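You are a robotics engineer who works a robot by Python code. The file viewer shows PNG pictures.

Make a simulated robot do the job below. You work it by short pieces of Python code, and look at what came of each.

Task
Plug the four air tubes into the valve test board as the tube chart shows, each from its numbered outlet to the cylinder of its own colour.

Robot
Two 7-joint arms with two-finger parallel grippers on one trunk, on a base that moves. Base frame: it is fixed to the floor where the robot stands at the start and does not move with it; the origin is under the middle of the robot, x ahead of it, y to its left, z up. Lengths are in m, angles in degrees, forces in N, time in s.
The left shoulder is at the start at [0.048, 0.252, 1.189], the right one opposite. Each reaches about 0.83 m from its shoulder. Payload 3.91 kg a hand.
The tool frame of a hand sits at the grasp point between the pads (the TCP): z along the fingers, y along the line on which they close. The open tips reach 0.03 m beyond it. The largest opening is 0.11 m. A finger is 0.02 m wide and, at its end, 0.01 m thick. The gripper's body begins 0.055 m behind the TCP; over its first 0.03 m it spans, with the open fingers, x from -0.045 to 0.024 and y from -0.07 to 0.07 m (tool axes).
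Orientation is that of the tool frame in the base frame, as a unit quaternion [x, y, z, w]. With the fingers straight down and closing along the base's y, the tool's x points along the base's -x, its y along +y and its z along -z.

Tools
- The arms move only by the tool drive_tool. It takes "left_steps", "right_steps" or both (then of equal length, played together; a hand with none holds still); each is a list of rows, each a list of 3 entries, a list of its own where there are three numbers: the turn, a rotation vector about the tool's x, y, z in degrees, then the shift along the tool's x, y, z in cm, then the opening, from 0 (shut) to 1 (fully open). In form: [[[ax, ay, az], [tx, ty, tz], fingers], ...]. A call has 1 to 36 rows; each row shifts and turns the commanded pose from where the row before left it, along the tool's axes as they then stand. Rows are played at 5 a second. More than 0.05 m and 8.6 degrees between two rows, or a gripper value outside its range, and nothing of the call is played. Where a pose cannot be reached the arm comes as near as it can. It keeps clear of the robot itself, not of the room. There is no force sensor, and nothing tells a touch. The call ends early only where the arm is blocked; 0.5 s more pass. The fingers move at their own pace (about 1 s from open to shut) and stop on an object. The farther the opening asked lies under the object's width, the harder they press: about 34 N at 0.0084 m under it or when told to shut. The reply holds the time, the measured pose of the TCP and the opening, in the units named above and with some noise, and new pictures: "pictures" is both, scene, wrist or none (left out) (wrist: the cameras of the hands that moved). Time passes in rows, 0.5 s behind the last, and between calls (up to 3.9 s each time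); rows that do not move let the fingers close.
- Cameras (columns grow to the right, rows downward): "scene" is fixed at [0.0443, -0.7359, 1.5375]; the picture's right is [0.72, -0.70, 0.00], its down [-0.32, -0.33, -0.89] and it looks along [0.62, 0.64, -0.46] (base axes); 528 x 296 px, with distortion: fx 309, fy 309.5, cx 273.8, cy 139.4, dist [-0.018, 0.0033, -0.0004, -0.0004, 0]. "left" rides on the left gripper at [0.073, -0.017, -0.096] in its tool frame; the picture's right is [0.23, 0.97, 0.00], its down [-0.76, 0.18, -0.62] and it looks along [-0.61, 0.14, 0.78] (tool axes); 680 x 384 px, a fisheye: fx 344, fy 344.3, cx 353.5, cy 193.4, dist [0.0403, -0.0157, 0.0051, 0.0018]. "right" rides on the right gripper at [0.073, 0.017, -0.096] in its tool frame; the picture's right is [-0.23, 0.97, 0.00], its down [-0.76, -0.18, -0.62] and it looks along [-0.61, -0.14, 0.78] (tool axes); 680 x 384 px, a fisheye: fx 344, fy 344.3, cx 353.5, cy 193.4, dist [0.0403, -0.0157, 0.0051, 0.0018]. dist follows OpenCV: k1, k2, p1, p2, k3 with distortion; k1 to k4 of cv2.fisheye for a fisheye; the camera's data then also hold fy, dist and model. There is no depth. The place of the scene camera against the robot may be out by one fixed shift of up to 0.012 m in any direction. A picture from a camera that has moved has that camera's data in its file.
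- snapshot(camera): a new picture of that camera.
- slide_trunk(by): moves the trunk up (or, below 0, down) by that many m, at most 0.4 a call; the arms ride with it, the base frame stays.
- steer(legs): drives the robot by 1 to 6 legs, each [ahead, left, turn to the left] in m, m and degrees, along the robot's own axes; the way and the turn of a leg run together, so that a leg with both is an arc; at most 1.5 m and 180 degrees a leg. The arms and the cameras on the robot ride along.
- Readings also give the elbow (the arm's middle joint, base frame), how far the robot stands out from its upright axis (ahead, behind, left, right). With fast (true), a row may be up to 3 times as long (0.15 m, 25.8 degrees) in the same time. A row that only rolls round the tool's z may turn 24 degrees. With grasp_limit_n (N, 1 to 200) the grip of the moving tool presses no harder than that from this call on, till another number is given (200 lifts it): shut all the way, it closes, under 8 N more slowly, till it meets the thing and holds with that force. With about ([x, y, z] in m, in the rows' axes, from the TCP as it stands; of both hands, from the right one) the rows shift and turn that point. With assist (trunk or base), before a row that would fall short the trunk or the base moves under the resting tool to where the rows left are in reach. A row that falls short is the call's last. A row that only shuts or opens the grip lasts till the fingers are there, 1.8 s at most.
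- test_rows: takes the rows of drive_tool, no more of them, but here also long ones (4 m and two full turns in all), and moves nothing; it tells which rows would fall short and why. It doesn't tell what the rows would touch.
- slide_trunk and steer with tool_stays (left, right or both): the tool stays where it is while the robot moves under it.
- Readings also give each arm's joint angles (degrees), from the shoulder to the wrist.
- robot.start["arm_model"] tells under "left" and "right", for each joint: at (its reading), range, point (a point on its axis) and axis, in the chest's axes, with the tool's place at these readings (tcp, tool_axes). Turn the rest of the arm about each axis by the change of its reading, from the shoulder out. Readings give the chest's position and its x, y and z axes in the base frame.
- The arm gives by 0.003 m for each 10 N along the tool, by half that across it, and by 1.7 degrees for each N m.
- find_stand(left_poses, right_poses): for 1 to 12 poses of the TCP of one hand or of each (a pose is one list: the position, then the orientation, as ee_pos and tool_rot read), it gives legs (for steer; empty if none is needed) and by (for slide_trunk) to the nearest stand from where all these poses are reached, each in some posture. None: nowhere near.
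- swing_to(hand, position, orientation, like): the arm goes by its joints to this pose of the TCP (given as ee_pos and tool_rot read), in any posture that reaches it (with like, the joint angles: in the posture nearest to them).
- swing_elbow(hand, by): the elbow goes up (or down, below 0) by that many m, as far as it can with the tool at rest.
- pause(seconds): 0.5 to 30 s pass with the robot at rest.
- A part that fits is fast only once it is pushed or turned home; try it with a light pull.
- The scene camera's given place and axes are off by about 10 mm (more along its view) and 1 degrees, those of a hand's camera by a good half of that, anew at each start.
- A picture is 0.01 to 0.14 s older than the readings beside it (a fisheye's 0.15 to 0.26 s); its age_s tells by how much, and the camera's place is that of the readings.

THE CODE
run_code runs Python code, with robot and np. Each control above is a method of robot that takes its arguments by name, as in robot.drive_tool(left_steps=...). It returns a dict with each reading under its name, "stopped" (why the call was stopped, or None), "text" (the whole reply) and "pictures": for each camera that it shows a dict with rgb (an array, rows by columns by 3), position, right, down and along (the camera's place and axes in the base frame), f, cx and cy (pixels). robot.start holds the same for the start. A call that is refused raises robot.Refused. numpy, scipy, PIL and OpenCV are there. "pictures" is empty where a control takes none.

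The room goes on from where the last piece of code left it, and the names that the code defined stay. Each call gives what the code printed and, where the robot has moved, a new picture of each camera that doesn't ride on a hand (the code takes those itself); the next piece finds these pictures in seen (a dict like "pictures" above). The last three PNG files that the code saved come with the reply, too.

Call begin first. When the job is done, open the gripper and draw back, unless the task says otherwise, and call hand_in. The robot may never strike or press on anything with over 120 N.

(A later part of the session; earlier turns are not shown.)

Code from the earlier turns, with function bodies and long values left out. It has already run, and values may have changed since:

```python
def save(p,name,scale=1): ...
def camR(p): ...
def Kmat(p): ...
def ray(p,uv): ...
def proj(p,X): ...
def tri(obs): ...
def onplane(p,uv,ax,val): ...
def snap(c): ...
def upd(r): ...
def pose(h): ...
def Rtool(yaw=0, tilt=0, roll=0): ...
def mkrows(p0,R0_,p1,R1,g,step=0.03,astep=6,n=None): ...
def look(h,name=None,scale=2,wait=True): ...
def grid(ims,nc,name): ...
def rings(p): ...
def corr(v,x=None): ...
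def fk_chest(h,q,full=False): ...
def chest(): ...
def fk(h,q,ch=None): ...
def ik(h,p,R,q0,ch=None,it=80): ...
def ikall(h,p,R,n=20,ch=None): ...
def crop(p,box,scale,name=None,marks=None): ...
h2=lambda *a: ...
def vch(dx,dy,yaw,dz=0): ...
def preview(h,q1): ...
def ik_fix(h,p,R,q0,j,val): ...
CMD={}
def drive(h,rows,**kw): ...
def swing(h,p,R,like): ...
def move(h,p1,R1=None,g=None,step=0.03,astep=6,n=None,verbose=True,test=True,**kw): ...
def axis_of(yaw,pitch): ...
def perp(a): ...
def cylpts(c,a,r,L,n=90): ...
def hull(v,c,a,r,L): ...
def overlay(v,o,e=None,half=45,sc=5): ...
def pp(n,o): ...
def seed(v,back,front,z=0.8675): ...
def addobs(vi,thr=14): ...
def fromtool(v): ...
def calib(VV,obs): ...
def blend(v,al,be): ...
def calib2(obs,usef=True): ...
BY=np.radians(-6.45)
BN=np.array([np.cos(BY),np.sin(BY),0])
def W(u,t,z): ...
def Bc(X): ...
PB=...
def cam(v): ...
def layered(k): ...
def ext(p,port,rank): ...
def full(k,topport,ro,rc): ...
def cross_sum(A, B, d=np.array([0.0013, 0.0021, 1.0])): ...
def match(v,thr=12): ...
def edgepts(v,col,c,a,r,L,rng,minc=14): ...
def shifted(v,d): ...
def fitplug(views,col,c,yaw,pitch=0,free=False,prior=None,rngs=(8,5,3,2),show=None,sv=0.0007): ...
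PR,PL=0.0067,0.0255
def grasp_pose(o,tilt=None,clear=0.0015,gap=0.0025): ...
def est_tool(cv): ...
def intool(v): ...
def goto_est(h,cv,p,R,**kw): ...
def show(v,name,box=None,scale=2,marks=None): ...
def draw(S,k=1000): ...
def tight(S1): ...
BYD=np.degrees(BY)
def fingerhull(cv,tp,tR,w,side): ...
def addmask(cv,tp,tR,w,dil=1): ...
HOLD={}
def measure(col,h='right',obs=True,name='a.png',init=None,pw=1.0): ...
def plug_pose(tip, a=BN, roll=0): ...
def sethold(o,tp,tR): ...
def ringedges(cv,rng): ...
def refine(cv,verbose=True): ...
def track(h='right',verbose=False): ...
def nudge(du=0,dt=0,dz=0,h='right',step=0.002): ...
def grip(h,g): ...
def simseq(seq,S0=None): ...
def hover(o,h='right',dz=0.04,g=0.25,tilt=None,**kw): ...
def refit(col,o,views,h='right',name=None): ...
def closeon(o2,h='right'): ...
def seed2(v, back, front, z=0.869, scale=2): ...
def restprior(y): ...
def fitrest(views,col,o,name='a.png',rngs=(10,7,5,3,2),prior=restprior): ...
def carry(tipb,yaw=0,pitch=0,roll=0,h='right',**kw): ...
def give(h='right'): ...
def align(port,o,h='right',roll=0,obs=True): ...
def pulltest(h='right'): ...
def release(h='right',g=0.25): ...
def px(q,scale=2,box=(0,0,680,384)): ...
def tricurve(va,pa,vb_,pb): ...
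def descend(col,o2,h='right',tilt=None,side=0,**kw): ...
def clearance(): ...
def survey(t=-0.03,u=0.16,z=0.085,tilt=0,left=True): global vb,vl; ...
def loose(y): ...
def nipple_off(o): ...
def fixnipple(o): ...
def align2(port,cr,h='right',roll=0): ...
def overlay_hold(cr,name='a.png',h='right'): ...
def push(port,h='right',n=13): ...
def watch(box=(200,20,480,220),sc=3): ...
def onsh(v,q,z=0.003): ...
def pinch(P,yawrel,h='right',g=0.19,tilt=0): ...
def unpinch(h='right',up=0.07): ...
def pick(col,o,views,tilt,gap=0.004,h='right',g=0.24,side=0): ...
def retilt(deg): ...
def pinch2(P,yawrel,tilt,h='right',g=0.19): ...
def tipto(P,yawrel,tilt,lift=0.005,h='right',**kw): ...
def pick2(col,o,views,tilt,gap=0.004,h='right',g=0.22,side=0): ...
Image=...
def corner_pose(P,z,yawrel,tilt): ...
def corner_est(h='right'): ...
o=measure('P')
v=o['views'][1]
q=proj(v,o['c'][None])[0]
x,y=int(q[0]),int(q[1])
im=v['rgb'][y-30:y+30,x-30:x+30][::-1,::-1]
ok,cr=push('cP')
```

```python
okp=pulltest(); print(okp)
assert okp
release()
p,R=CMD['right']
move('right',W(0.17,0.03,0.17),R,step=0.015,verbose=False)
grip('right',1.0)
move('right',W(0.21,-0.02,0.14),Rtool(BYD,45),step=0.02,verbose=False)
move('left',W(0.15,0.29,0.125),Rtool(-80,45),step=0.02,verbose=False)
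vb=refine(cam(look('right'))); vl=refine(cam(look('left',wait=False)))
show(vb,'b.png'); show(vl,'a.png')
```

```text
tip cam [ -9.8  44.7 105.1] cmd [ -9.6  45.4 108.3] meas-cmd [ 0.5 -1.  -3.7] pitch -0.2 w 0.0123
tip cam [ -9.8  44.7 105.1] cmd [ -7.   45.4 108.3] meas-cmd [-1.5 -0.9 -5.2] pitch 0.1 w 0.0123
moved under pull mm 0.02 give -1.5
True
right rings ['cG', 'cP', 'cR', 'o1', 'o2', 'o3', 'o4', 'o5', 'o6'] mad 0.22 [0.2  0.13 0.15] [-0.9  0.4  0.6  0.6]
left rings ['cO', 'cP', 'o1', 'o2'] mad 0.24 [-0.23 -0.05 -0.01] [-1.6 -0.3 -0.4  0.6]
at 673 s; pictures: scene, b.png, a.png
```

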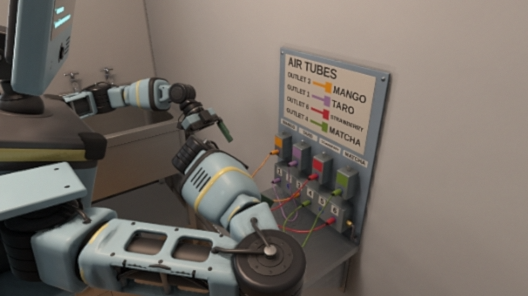

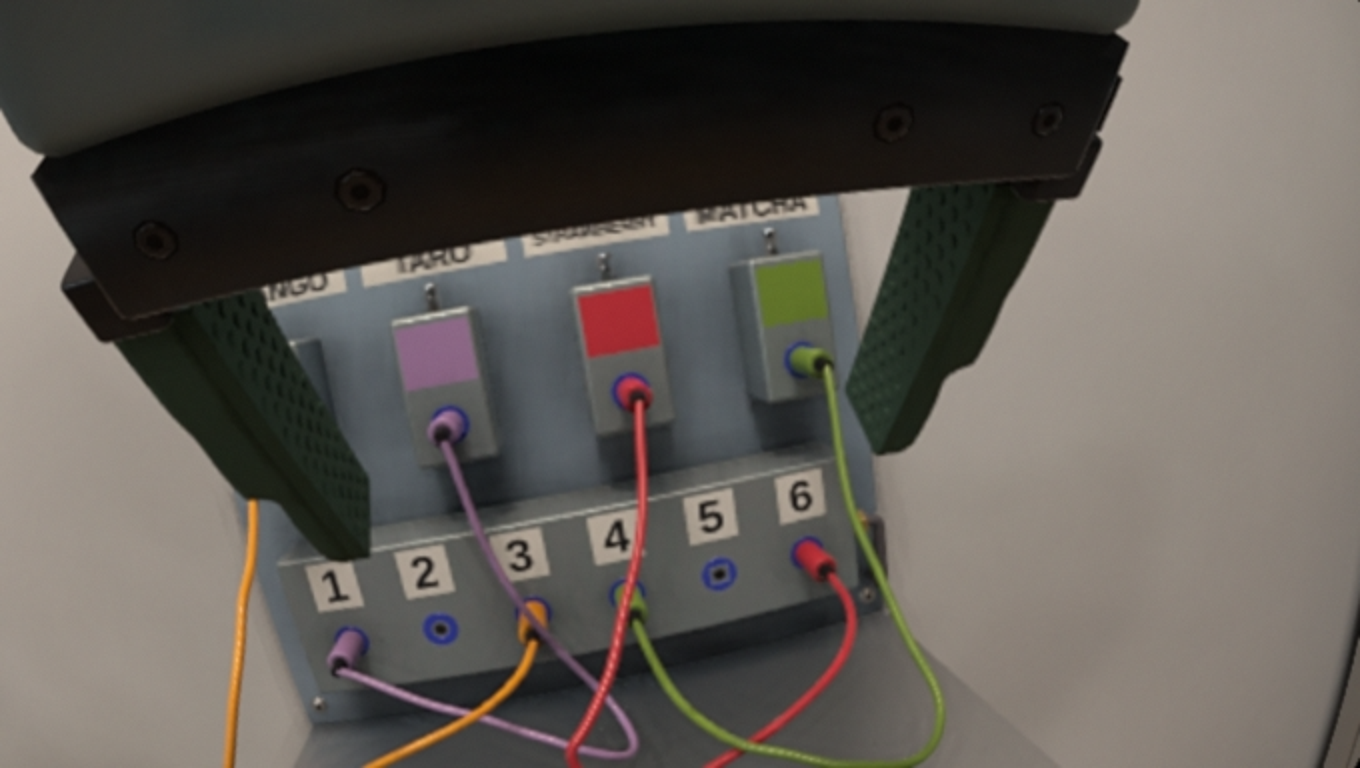

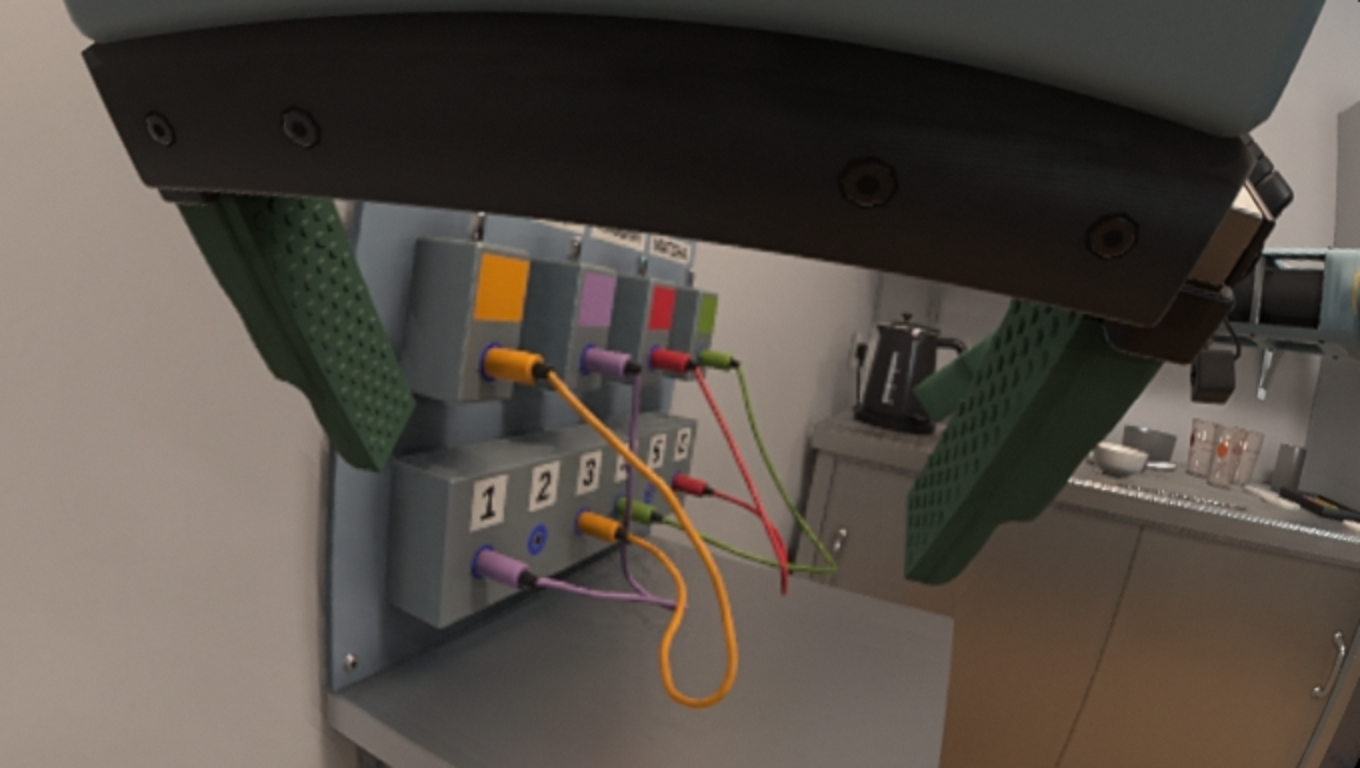

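```python
move('right',W(0.19,-0.19,0.125),Rtool(BYD+55,42),step=0.02)
vr=refine(cam(look('right')))
move('left',W(0.12,0.27,0.11),Rtool(-86,45),step=0.02,verbose=False)
vl=refine(cam(look('left')))
cols={'o1':'P','o3':'O','o4':'G','o6':'R','cO':'O','cP':'P','cR':'R','cG':'G'}
ims=[]
for k,c in cols.items():
    u,t,z=PB[k]; v=vl if t>0 else vr
    def prior(y,t=t,z=z):
        b=Bc(y[:3]); return [(b[1]-t)/0.0002,(b[2]-z)/0.0002,(y[3]-BY)/np.radians(0.5),y[4]/np.radians(0.5)]
    try:
        oo=fitplug([vl,vr],c,W(0.0135,t,z),BYD,0.,prior=prior,rngs=(4,3,2),sv=0.0001); print(k,(Bc(oo['c'])*1000).round(1),oo['n'],round(oo['mad'],2))
    except Exception as e: print(k,e)
    q=proj(v,W(0.0135,t,z)[None])[0]; x,y=int(q[0]),int(q[1]); im=v['rgb'][max(y-26,0):y+26,max(x-26,0):x+26][::-1,::-1]
    ims.append(np.array(Image.fromarray(np.clip(im.astype(float)*1.4,0,255).astype(np.uint8)).resize((364,364),Image.BICUBIC)))
grid(ims,4,'a.png'); show(vr,'b.png')
```

```text
right at [ 0.452  -0.4081  1.058 ] err mm [-1.8 -0.1 -3.4] ang [-0.  -0.3 -0. ] w 0.1103 q [ 99  92 -76 113 113 -54 -34] t 675.8
right rings ['cP', 'cR', 'o1', 'o2', 'o4', 'o5', 'o6'] mad 0.16 [ 0.13  0.03 -0.12] [-0.8 -0.1 -0.3  0.7]
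left rings ['cO', 'cP', 'o1', 'o2', 'o5'] mad 0.27 [-0.17  0.17  0.02] [-2.2 -0.2  0.1  0.5]
o1 [ 12.7 124.9   0.2] [48, 18] 0.22
o3 [14.4 25.  -0. ] [37, 21] 0.17
o4 [ 15. -25.   0.] [24, 32] 0.27
o6 [  13.8 -125.1   -0. ] [19, 40] 0.19
cO [ 14.2 135.  105.2] [52, 29] 0.23
cP [ 12.7  45.  105.1] [42, 32] 0.33
cR [ 14. -45. 105.] [34, 38] 0.22
cG [  15.2 -135.   105. ] [21, 34] 0.27
at 678 s; pictures: scene, a.png, b.png
```

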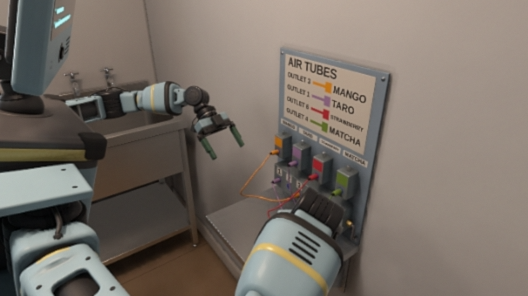

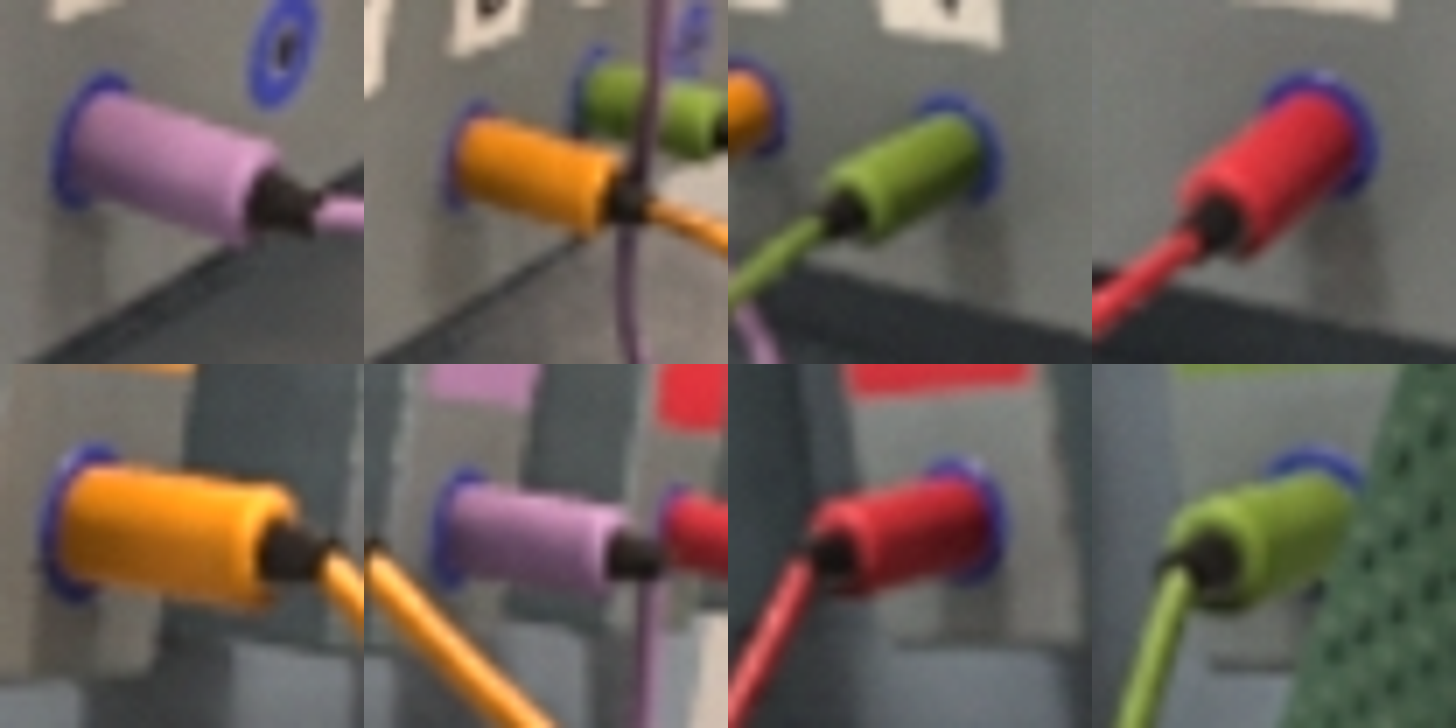

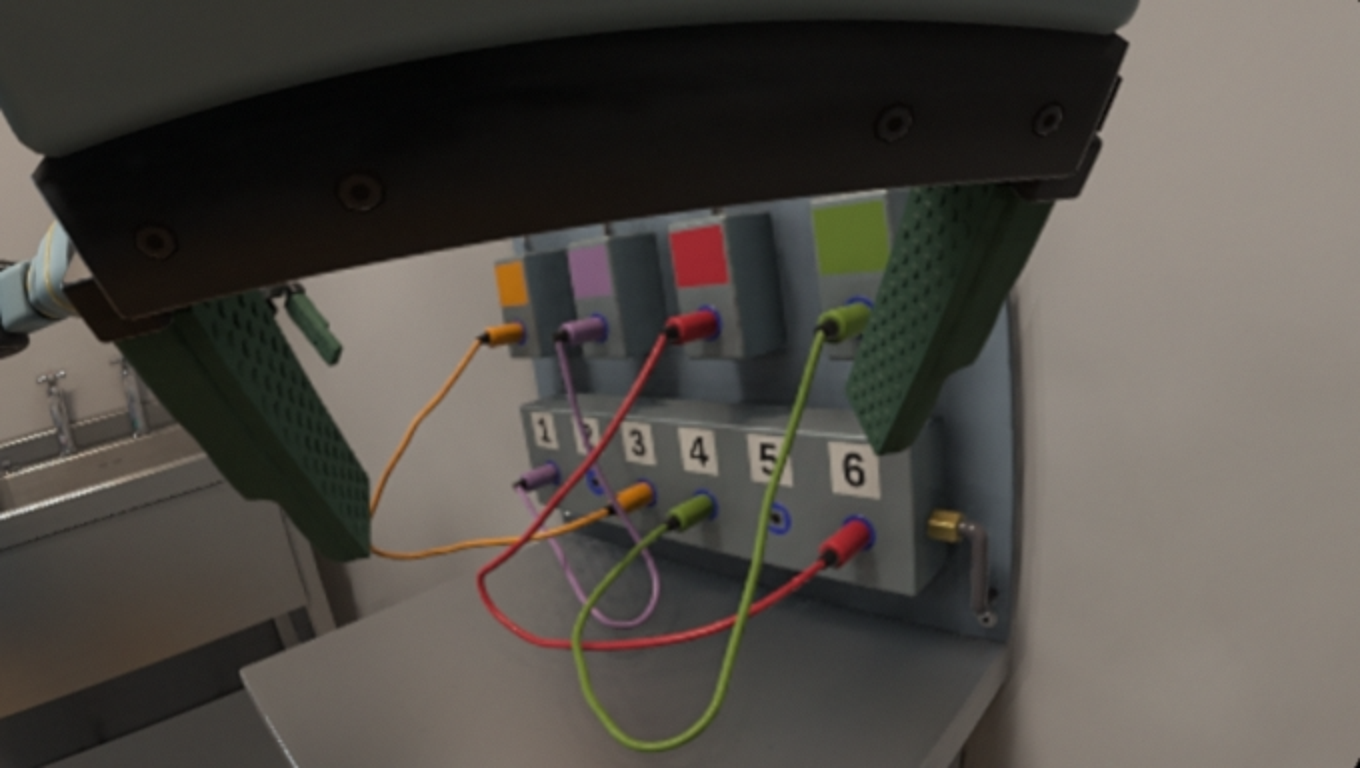

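```python
move('right',W(0.135,-0.245,0.11),Rtool(BYD+80,42),step=0.02)
vr=refine(cam(look('right')))
ims=[]
for k in ['o3','o4','o6','cP','cR','cG']:
    u,t,z=PB[k]; oo=dict(c=W(0.0135,t,z),a=BN,r=PR,L=PL)
    ims.append(np.ascontiguousarray(overlay(vr,oo,None,half=30,sc=9)[::-1,::-1]))
grid(ims,3,'a.png'); show(vr,'b.png')
```

```text
right at [ 0.5004 -0.4682  1.0423] err mm [-1.9  0.7 -4.1] ang [ 0.2 -0.1 -0.3] w 0.1103 q [102  76 -80  78 128 -79 -76] t 679.1
right rings ['cG', 'cP', 'cR', 'o2', 'o4', 'o5', 'o6'] mad 0.29 [ 0.15  0.21 -0.1 ] [-1.3  0.3 -0.7  0.6]
at 680 s; pictures: scene, a.png, b.png
```

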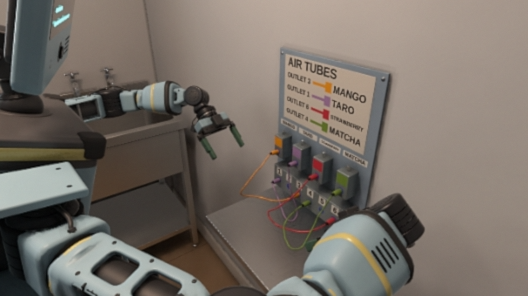

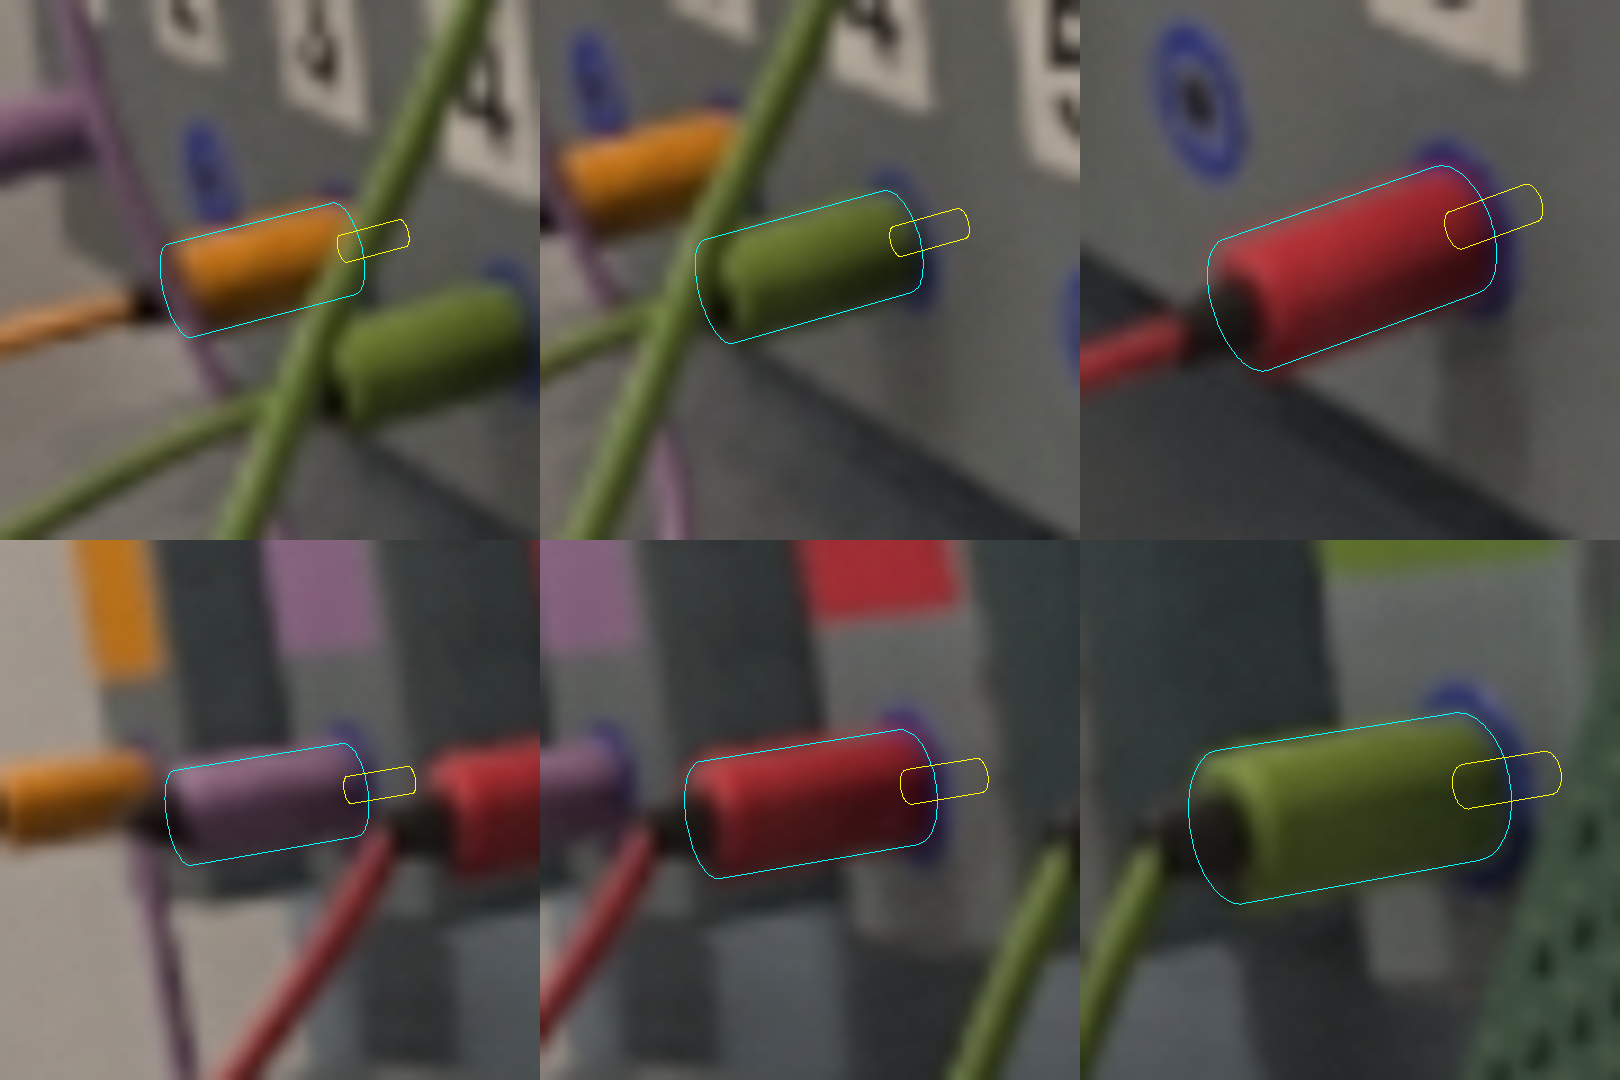

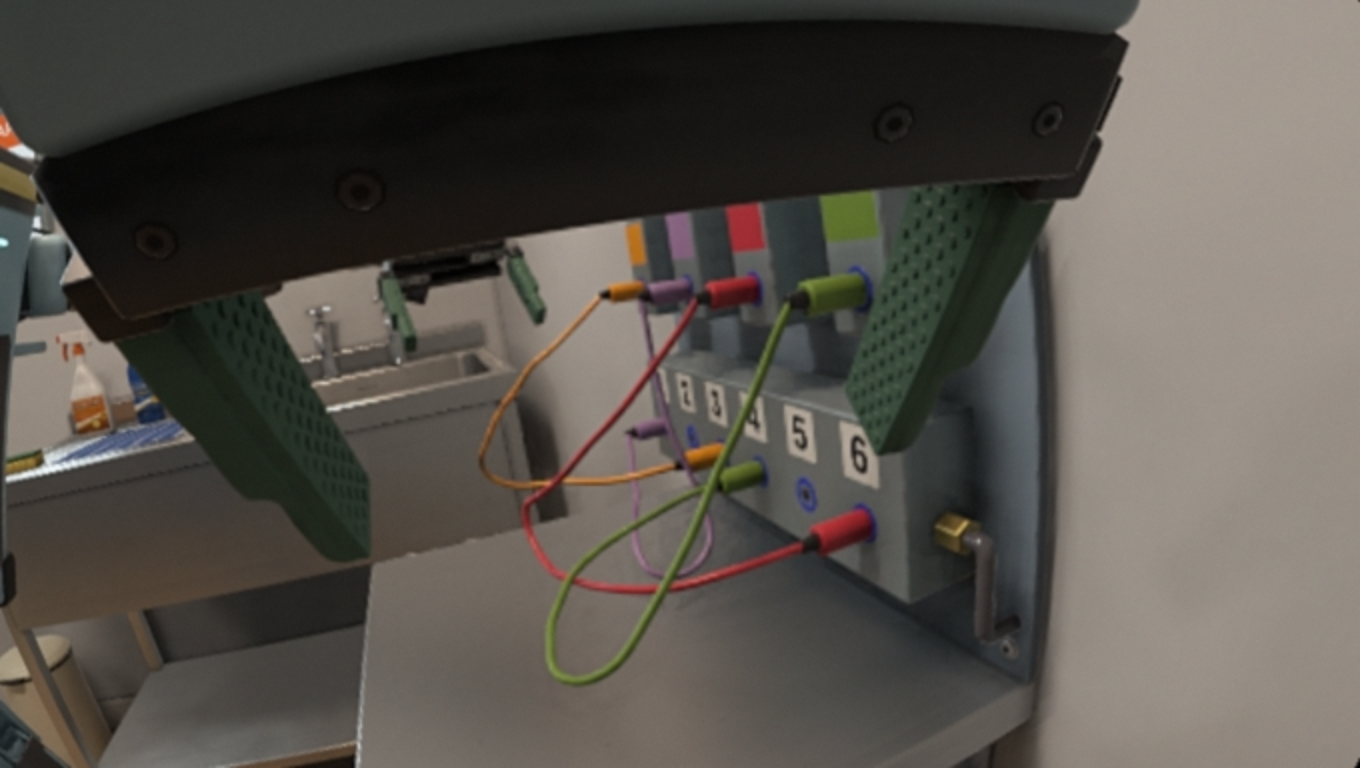

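```python
move('right',W(0.29,-0.24,0.16),Rtool(BYD+45,25),step=0.02)
move('left',W(0.26,0.36,0.17),Rtool(-55,30),step=0.02)
upd(robot.pause(seconds=3))
r=robot.snapshot(camera='scene'); im=r['pictures']['scene']['rgb']
Image.fromarray(im[30:296,190:420]).resize((920,1064),Image.BICUBIC).save('a.png')
show(cam(look('right')),'b.png')
```

```text
right at [ 0.3486 -0.4465  1.0909] err mm [-0.3 -0.  -5.5] ang [ 0.  -0.2 -0. ] w 0.1103 q [105 104 -70 125 106 -76 -17] t 681.9
left at [0.4461 0.1462 1.1079] err mm [ 0.  -0.1  1.5] ang [ 0.2 -0.2  0.1] w 0.1101 q [122  54 -86 124  93 -68  18] t 684.2
at 688 s; pictures: scene, a.png, b.png
```

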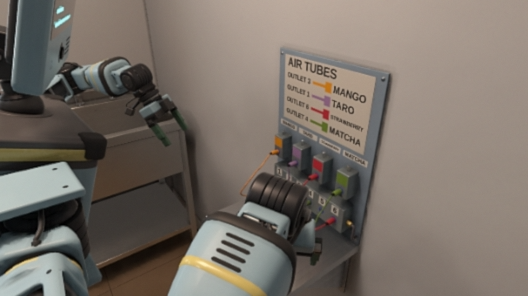

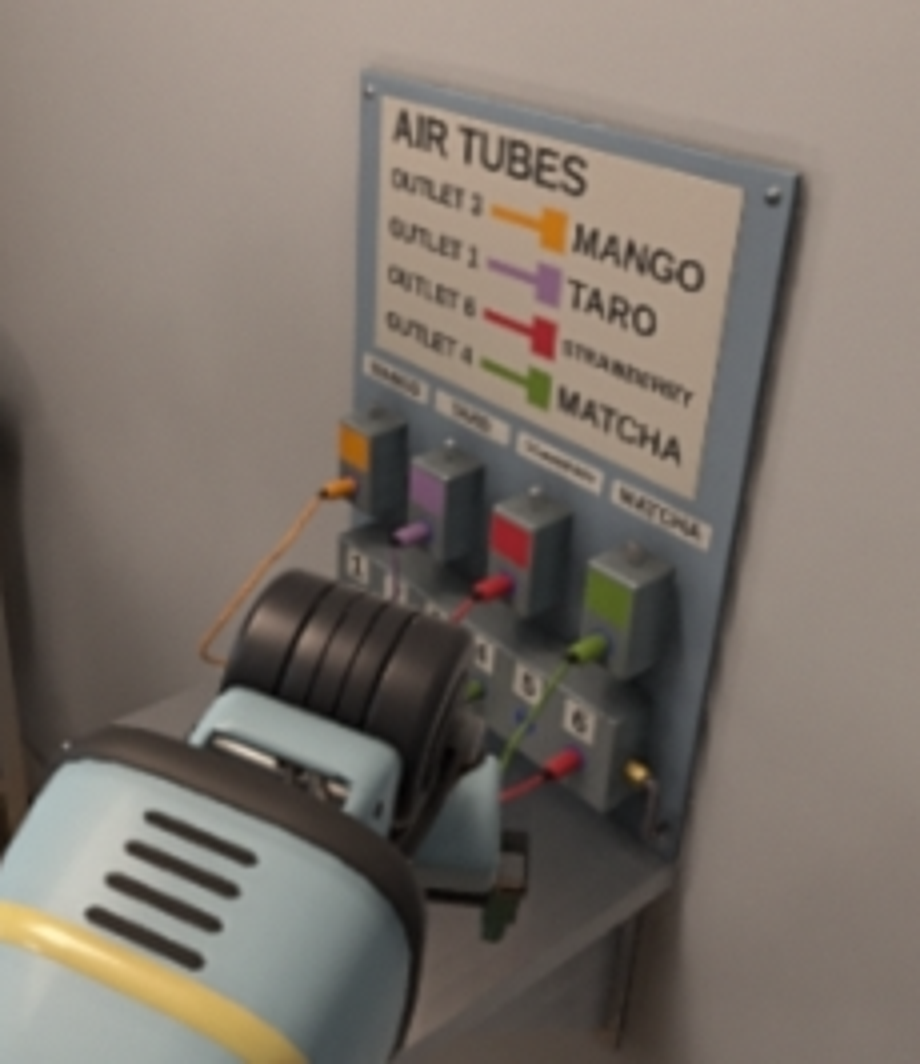

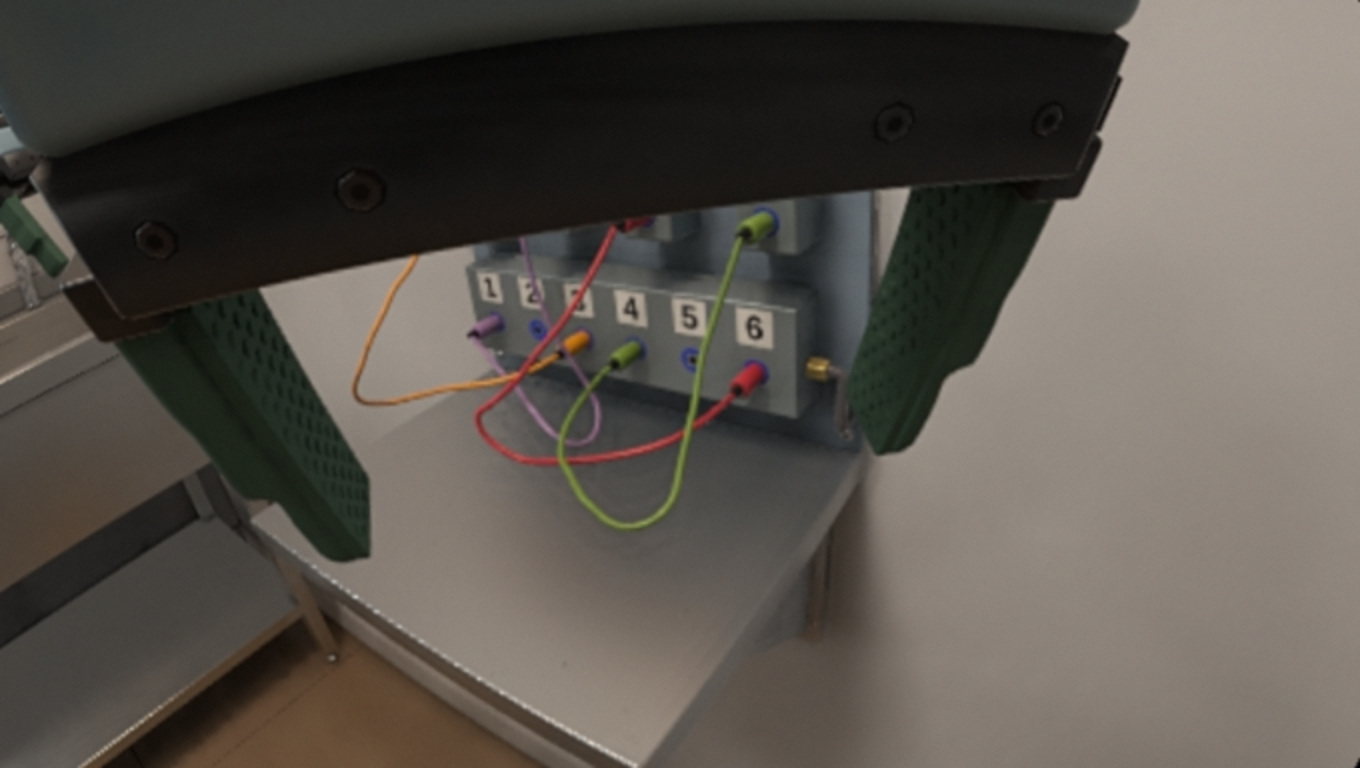

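Request:
hand_in()

```text
Handed in.
```

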